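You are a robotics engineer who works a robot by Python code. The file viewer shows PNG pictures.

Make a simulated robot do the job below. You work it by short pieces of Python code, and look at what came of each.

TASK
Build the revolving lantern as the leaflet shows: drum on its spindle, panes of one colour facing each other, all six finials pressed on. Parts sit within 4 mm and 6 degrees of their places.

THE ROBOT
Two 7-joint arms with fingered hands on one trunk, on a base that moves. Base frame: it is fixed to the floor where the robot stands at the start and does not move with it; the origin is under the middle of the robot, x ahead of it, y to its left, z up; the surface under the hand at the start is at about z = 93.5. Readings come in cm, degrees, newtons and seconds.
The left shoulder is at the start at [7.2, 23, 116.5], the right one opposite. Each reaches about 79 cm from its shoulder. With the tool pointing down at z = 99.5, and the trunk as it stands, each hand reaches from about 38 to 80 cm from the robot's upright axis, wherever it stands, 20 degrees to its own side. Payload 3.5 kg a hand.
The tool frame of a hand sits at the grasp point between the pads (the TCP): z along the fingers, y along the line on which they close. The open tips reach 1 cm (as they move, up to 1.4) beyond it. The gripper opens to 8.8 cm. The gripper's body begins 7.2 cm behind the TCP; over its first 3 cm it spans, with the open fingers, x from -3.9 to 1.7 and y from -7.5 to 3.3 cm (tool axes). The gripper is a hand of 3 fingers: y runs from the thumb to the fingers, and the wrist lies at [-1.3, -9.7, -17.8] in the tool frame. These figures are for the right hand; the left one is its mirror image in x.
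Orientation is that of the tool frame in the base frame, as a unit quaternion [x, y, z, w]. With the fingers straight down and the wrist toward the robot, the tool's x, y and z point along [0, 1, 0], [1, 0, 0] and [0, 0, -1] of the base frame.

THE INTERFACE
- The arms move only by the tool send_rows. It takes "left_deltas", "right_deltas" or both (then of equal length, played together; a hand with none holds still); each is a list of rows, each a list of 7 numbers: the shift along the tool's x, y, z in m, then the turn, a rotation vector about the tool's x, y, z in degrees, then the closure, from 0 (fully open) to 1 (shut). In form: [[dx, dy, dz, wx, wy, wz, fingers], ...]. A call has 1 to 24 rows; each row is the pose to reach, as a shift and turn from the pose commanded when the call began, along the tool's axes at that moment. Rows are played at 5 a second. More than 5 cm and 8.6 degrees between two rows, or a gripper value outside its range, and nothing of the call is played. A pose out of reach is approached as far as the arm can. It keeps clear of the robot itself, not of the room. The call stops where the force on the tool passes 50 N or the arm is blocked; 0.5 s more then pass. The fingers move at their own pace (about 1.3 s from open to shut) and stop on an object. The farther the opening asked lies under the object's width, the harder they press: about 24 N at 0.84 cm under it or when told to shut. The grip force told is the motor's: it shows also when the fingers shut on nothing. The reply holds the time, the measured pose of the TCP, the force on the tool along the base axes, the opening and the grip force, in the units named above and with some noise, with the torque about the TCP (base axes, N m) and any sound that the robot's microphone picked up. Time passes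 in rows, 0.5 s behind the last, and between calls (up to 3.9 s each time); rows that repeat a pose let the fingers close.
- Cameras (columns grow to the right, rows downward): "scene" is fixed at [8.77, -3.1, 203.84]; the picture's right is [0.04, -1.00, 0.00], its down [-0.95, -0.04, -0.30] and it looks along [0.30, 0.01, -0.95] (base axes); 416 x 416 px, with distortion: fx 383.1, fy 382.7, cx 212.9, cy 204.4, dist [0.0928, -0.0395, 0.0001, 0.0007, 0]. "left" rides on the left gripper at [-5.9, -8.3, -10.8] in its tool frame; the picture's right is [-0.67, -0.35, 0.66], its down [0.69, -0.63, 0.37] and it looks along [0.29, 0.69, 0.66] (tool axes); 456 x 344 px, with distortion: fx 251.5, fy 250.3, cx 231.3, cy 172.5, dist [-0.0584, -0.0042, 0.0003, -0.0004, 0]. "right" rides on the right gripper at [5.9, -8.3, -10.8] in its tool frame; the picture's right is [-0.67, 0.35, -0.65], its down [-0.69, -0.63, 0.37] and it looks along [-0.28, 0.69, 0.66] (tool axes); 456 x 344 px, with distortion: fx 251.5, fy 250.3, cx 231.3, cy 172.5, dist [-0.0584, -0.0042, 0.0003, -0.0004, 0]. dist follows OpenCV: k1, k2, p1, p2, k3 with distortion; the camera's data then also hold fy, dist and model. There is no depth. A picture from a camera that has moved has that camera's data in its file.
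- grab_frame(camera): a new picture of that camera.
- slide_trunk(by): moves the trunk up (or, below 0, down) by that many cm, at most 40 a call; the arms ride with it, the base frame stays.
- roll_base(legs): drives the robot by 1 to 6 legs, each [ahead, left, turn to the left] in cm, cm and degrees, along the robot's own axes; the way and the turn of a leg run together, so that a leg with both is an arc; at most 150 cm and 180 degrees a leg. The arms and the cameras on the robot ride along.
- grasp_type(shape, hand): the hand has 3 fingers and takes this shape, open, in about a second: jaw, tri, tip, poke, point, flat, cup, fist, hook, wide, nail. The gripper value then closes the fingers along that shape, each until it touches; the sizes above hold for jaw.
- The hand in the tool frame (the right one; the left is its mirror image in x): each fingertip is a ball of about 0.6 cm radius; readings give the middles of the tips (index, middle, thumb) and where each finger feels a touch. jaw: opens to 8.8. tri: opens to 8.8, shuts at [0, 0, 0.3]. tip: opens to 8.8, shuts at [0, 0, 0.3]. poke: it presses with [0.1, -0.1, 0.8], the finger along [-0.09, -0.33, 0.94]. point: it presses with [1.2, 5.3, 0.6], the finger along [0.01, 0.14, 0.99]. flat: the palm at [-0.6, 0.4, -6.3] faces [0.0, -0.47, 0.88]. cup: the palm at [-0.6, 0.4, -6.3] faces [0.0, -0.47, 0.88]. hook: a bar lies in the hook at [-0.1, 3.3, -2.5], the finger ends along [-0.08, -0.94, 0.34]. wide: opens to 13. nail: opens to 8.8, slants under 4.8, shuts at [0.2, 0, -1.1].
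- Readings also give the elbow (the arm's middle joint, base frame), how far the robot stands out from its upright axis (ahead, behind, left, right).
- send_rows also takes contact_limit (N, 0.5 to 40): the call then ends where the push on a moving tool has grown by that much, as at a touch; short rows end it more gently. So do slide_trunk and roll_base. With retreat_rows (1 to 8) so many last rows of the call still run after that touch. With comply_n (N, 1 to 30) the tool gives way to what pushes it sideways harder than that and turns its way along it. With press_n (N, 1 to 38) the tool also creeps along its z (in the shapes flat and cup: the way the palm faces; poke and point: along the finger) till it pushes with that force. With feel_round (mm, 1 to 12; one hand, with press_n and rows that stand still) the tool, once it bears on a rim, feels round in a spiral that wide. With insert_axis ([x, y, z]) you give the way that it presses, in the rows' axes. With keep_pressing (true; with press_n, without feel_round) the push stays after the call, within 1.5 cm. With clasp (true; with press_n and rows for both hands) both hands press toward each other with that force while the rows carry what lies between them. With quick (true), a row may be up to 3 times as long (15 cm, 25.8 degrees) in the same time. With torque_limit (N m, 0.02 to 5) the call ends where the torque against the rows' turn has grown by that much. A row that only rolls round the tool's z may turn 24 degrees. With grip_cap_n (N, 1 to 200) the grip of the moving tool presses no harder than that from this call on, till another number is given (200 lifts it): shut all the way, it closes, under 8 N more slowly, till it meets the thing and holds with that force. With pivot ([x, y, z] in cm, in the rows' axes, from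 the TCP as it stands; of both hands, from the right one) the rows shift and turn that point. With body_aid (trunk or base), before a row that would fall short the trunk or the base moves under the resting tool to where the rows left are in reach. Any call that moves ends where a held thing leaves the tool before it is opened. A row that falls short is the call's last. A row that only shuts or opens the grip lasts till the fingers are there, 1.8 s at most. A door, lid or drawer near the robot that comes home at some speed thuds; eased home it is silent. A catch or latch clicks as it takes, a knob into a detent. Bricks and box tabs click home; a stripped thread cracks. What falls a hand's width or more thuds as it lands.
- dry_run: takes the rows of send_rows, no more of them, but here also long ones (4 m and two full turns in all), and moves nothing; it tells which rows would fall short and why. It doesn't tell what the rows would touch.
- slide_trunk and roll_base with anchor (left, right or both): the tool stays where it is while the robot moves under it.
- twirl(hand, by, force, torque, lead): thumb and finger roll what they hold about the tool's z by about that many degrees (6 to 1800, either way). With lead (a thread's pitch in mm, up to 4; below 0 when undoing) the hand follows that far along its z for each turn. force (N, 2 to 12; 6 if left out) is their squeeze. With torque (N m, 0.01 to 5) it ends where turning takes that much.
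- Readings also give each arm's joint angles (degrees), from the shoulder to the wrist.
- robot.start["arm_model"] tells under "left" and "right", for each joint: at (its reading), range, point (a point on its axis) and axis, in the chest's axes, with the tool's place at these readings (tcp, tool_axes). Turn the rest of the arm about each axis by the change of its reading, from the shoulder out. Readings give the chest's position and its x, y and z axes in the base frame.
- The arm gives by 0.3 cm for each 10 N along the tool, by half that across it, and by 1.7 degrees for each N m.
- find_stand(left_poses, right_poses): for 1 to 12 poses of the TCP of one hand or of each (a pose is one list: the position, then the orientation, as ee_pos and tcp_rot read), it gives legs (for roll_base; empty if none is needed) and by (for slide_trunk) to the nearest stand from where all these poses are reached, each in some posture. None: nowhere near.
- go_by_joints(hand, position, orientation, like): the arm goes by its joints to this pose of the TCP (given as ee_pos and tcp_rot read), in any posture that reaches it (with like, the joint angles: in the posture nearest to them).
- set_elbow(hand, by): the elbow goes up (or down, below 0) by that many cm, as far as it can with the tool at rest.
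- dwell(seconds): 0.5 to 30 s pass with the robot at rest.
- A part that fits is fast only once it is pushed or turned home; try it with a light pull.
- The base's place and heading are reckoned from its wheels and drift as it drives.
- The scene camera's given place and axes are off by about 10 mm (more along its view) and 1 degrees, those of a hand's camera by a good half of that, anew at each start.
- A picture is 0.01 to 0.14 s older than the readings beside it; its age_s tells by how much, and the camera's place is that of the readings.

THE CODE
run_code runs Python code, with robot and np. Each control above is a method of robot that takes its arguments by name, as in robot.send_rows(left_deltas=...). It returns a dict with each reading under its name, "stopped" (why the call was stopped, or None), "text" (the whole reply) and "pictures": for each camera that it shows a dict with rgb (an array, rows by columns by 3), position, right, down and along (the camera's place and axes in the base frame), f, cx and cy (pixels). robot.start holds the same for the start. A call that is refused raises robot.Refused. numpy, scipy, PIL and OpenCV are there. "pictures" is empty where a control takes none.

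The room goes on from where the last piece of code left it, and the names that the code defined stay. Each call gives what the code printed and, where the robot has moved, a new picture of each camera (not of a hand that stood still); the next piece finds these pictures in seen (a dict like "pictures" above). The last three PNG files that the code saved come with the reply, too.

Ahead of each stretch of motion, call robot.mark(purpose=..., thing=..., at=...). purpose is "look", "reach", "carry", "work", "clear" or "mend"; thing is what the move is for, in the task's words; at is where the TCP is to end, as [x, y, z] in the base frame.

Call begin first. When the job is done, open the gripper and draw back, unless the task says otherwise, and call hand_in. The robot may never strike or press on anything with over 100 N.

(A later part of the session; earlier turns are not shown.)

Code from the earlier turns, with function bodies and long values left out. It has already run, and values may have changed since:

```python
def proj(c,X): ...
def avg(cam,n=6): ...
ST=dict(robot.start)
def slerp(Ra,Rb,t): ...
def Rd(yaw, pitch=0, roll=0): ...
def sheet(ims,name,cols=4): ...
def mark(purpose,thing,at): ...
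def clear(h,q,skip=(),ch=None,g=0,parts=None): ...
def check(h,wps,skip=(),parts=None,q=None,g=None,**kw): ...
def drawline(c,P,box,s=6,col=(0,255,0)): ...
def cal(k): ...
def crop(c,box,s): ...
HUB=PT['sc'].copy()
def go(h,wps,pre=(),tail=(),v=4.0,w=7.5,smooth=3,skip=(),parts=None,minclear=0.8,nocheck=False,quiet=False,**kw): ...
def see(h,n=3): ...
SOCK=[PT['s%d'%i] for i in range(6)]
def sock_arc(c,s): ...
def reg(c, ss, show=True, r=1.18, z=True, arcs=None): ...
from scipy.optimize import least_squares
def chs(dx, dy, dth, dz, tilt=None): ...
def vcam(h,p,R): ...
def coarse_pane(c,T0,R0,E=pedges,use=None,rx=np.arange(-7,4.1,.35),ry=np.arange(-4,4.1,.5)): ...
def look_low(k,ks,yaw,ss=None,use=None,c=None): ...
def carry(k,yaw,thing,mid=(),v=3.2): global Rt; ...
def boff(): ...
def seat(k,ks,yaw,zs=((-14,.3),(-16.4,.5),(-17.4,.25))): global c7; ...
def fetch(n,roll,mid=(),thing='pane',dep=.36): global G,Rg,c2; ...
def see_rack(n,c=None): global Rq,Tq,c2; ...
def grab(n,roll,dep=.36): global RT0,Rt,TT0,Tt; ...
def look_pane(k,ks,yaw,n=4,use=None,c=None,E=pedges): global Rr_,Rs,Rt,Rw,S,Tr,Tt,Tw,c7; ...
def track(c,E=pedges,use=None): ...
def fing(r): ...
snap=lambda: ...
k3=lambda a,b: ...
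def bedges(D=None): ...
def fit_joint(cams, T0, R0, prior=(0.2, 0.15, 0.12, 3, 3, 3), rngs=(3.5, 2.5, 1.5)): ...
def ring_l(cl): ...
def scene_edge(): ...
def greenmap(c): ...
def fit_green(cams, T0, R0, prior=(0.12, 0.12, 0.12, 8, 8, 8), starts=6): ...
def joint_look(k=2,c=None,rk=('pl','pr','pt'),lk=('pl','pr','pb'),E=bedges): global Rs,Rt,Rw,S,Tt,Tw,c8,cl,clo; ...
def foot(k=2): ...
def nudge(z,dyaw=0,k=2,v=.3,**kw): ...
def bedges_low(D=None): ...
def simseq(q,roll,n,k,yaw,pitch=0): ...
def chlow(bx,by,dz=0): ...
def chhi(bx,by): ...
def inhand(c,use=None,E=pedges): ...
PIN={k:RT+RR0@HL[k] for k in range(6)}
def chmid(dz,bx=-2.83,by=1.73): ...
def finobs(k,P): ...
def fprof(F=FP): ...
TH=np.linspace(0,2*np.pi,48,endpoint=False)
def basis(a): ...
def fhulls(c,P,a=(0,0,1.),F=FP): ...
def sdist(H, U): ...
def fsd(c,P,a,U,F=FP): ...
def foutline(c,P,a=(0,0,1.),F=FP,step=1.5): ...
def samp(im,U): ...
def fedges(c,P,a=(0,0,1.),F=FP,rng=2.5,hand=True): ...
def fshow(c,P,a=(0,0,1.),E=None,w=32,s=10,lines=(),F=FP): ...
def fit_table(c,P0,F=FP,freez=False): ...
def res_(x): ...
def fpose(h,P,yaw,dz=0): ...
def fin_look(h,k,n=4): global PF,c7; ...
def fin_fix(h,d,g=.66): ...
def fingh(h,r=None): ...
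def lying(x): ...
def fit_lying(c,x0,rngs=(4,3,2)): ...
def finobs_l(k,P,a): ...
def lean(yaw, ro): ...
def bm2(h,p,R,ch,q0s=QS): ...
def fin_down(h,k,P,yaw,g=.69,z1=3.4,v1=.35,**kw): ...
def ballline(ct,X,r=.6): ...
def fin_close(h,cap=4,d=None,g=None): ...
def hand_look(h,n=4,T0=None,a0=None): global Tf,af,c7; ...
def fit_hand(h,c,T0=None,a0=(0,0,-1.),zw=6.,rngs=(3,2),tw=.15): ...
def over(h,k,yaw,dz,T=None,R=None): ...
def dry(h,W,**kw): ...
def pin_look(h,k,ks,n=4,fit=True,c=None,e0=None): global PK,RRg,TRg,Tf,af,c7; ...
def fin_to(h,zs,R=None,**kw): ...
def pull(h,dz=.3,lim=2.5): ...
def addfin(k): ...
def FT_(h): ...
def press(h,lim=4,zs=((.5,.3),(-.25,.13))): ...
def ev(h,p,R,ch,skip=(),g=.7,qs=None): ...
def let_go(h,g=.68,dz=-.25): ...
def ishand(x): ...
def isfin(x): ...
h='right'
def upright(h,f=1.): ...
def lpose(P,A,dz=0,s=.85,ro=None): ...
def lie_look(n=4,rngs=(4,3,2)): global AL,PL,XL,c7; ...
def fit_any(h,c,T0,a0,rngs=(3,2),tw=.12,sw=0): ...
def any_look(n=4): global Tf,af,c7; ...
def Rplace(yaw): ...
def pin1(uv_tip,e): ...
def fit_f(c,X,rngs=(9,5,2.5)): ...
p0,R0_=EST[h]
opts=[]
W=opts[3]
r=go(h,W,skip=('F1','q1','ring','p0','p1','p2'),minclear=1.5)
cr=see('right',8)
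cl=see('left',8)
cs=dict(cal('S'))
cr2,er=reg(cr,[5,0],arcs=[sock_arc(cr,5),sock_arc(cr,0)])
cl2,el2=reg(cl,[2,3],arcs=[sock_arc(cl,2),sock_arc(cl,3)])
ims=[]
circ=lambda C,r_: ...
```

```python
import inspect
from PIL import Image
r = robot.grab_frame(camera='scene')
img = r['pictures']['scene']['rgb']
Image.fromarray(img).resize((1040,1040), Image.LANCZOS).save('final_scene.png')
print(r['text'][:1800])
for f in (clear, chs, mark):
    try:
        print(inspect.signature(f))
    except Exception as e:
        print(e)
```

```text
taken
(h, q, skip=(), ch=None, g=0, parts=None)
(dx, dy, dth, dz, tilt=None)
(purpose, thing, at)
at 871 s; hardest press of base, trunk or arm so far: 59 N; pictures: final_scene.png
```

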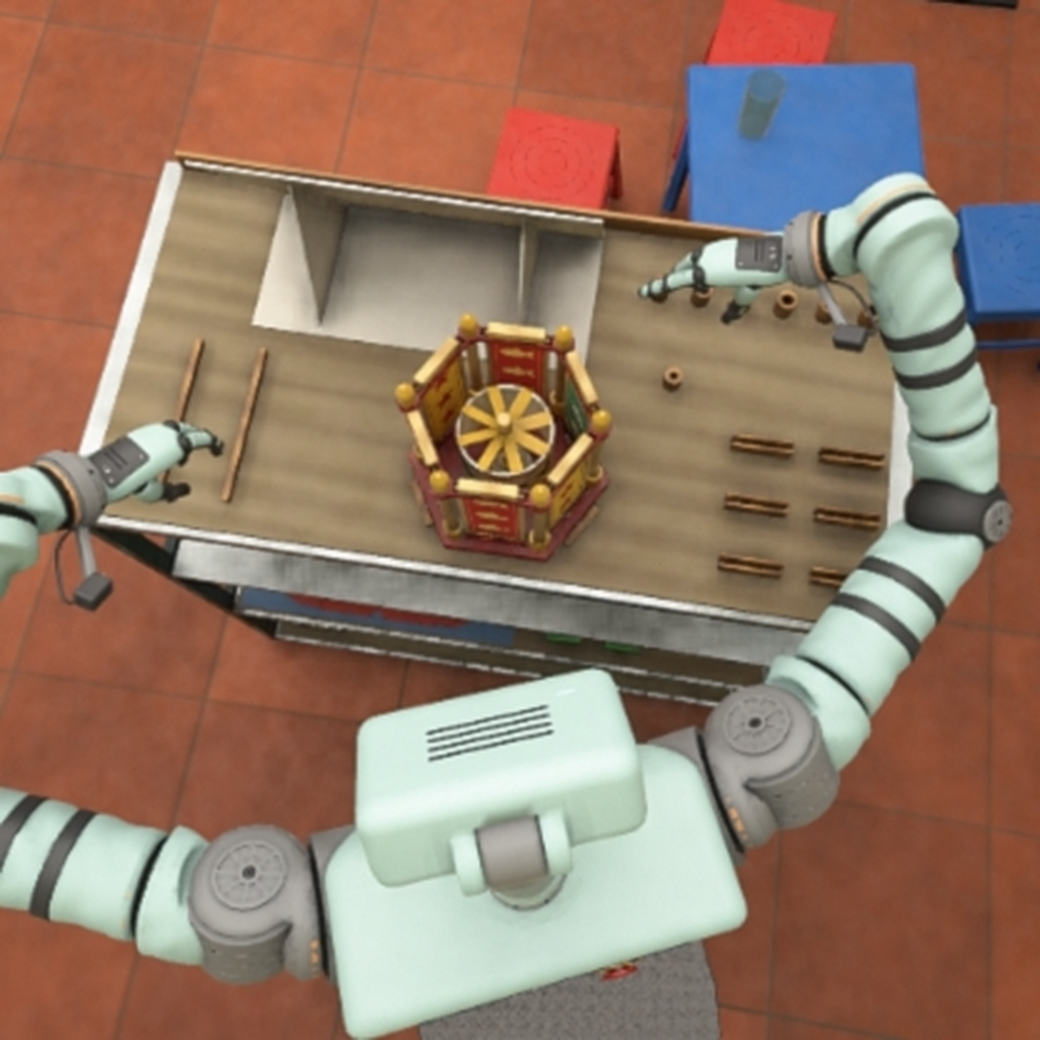

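```python
from scipy.spatial.transform import Rotation as _Rot
def rows_for(h, d, g0, g1, n=4):
    Rm = _Rot.from_quat(ST[h+'_tcp_rot']).as_matrix()
    out=[]
    for i in range(1,n+1):
        s = 0.5-0.5*np.cos(np.pi*i/n)
        v = Rm.T@(np.array(d,float)*s)/100
        out.append([float(v[0]),float(v[1]),float(v[2]),0,0,0,float(g0+(g1-g0)*i/n)])
    return out
for d in ([-2,-7,2],[0,-7,2],[-3,-7,0],[0,-7,0],[0,-6,4]):
    rr = rows_for('right', d, 0.1, 0.0)
    try:
        o = robot.dry_run(right_deltas=rr)
        print(d, o['text'][:500])
    except Exception as e:
        print(d,'ERR',e)
ll = rows_for('left', [0,0,0], 0.6, 0.0)
```

```text
[-2, -7, 2] every row is in reach
right fingertips at the last pose, as now bent (base frame): [[53.2, -17.6, 122.3], [53.3, -23.7, 124.7], [52.4, -26.2, 119.2]]
[0, -7, 2] every row is in reach
right fingertips at the last pose, as now bent (base frame): [[55.2, -17.6, 122.3], [55.3, -23.7, 124.7], [54.4, -26.3, 119.2]]
[-3, -7, 0] every row is in reach
right fingertips at the last pose, as now bent (base frame): [[52.2, -17.6, 120.3], [52.3, -23.7, 122.7], [51.4, -26.2, 117.2]]
[0, -7, 0] every row is in reach
right fingertips at the last pose, as now bent (base frame): [[55.2, -17.6, 120.3], [55.3, -23.7, 122.7], [54.4, -26.2, 117.2]]
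[0, -6, 4] every row is in reach
right fingertips at the last pose, as now bent (base frame): [[55.2, -16.6, 124.3], [55.3, -22.7, 126.7], [54.4, -25.3, 121.2]]
at 871 s; hardest press of base, trunk or arm so far: 59 N; pictures: scene
```

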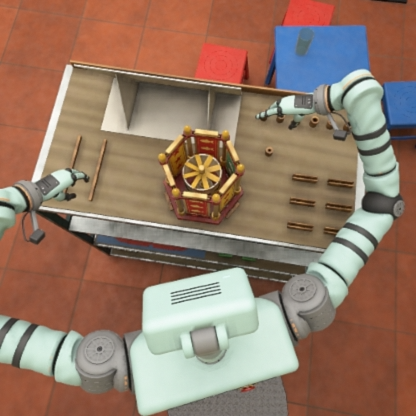

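```python
robot.mark(purpose='clear', thing='finished lantern', at=[52.9,-22.1,121.0])
rr = rows_for('right', [-2,-7,2], 0.1, 0.0, n=5)
ll = rows_for('left', [-2,3,1], 0.6, 0.0, n=5)
o = robot.dry_run(right_deltas=rr, left_deltas=ll)
print(o['text'][:300])
if 'every row is in reach' in o['text']:
    r = robot.send_rows(right_deltas=rr, left_deltas=ll)
    print(r['stopped']); print(r['text'][:1500])
    p = robot.grab_frame(camera='scene')['pictures']['scene']['rgb']
    Image.fromarray(p).resize((1040,1040), Image.LANCZOS).save('final_scene.png')
```

```text
every row is in reach
left fingertips at the last pose, as now bent (base frame): [[35.3, 31.7, 120.8], [32.8, 34.6, 124.3], [31.6, 34.6, 119.6]]
right fingertips at the last pose, as now bent (base frame): [[53.2, -17.6, 122.3], [53.3, -23.7, 124.7], [52.4, -26.2, 119.2]]
None
time: 872.9
left_ee_pos: [33.38, 33.38, 120.42]
left_tcp_rot: [0.892, 0.434, 0.056, 0.117]
left_force: [-0.2, 0.3, 0.6]
left_ft_torque: [0.02, 0.01, -0.03]
left_opening: 8.54
left_grip_force: 0.0
left_shape: tip
left_fingertips: [[-0.02, 4.74, 0.27], [0.68, -0.41, -3.98], [0.02, -5.02, 0.12]]
left_joint angles: [66.5, 86.8, -15.8, 108.1, 143.1, -85.9, 16.0]
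left_elbow: [1.1, 51.43, 118.73]
right_ee_pos: [52.65, -21.97, 121.09]
right_tcp_rot: [0.043, 0.984, 0.175, 0.01]
right_force: [0.4, -1.1, 0.5]
right_ft_torque: [-0.01, 0.01, -0.02]
right_opening: 8.19
right_grip_force: 0.1
right_shape: tip
right_fingertips: [[-0.02, 4.92, 0.16], [-0.69, -0.25, -4.01], [-0.03, -4.92, 0.12]]
right_joint angles: [56.9, 81.7, -1.5, 84.5, 162.1, -110.3, -1.0]
right_elbow: [32.82, -45.55, 115.4]
left joints allow a turn about the tool's z of: [30.0, -150.0]
right joints allow a turn about the tool's z of: [160.0, 0.0]
trunk travel left (down, up): [-21.5, 24.0]
robot x, y, heading: [-2.1, -3.12, 17.9]
stands out: [49.3, 25.9, 57.9, 57.7]
chest position: [-0.43, -2.62, 113.57]
chest axes: [[0.9404, 0.3021, -0.1559], [-0.3058, 0.9521, 0.0003], [0.1486, 0.0474, 0.9878]]
hardest press of base, trunk or arm so far: 59 N
stops so far: 1
at 874 s; hardest press of base, trunk or arm so far: 59 N; pictures: scene, right, left, final_scene.png
```

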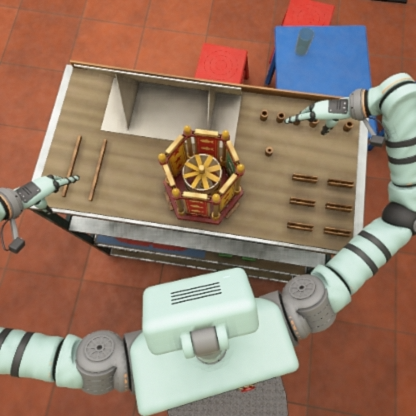

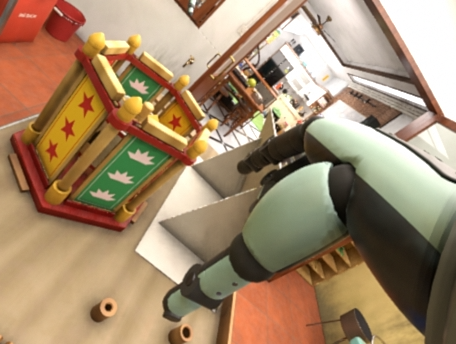

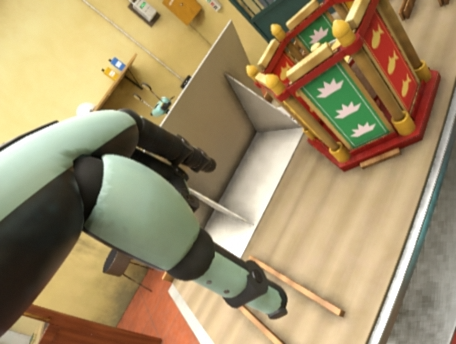

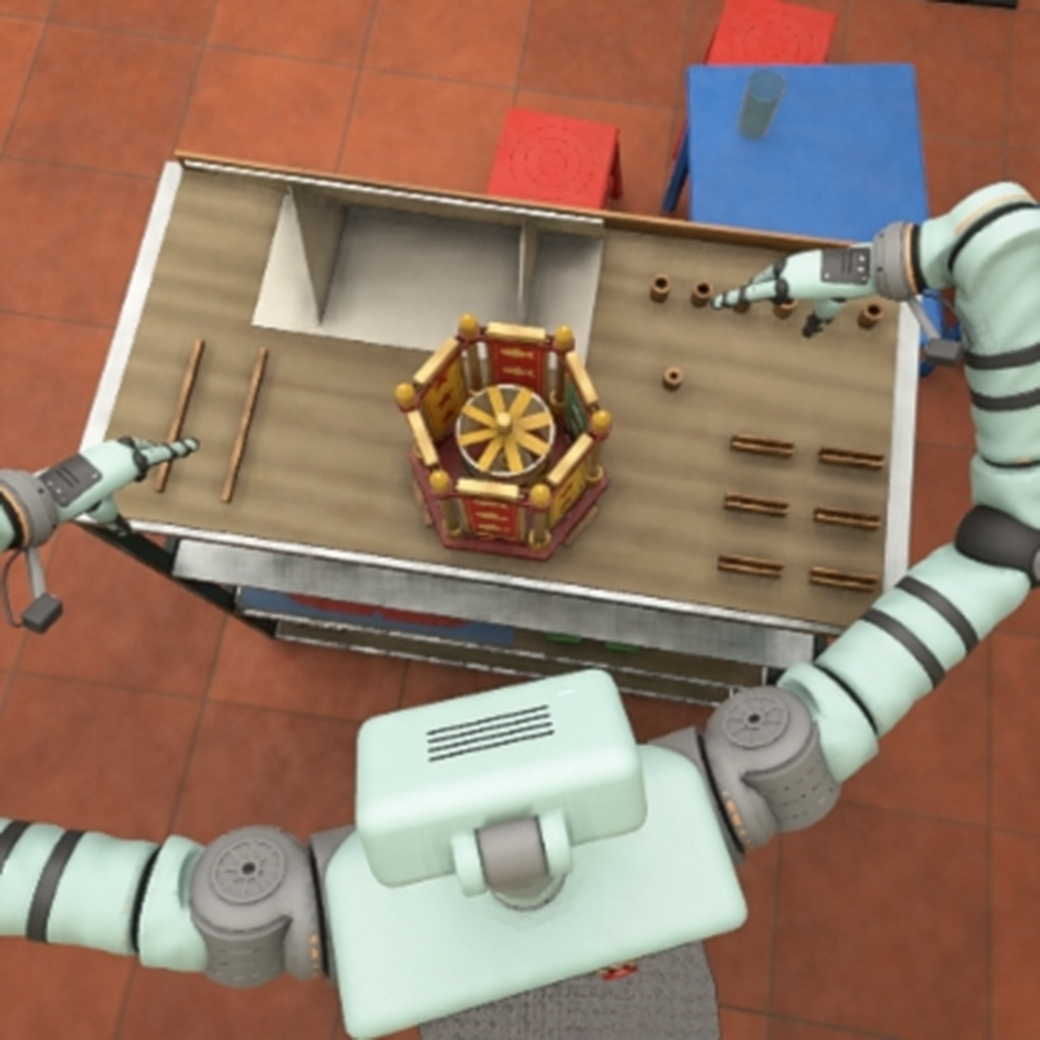

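Request:
hand_in()

```text
Handed in.
```

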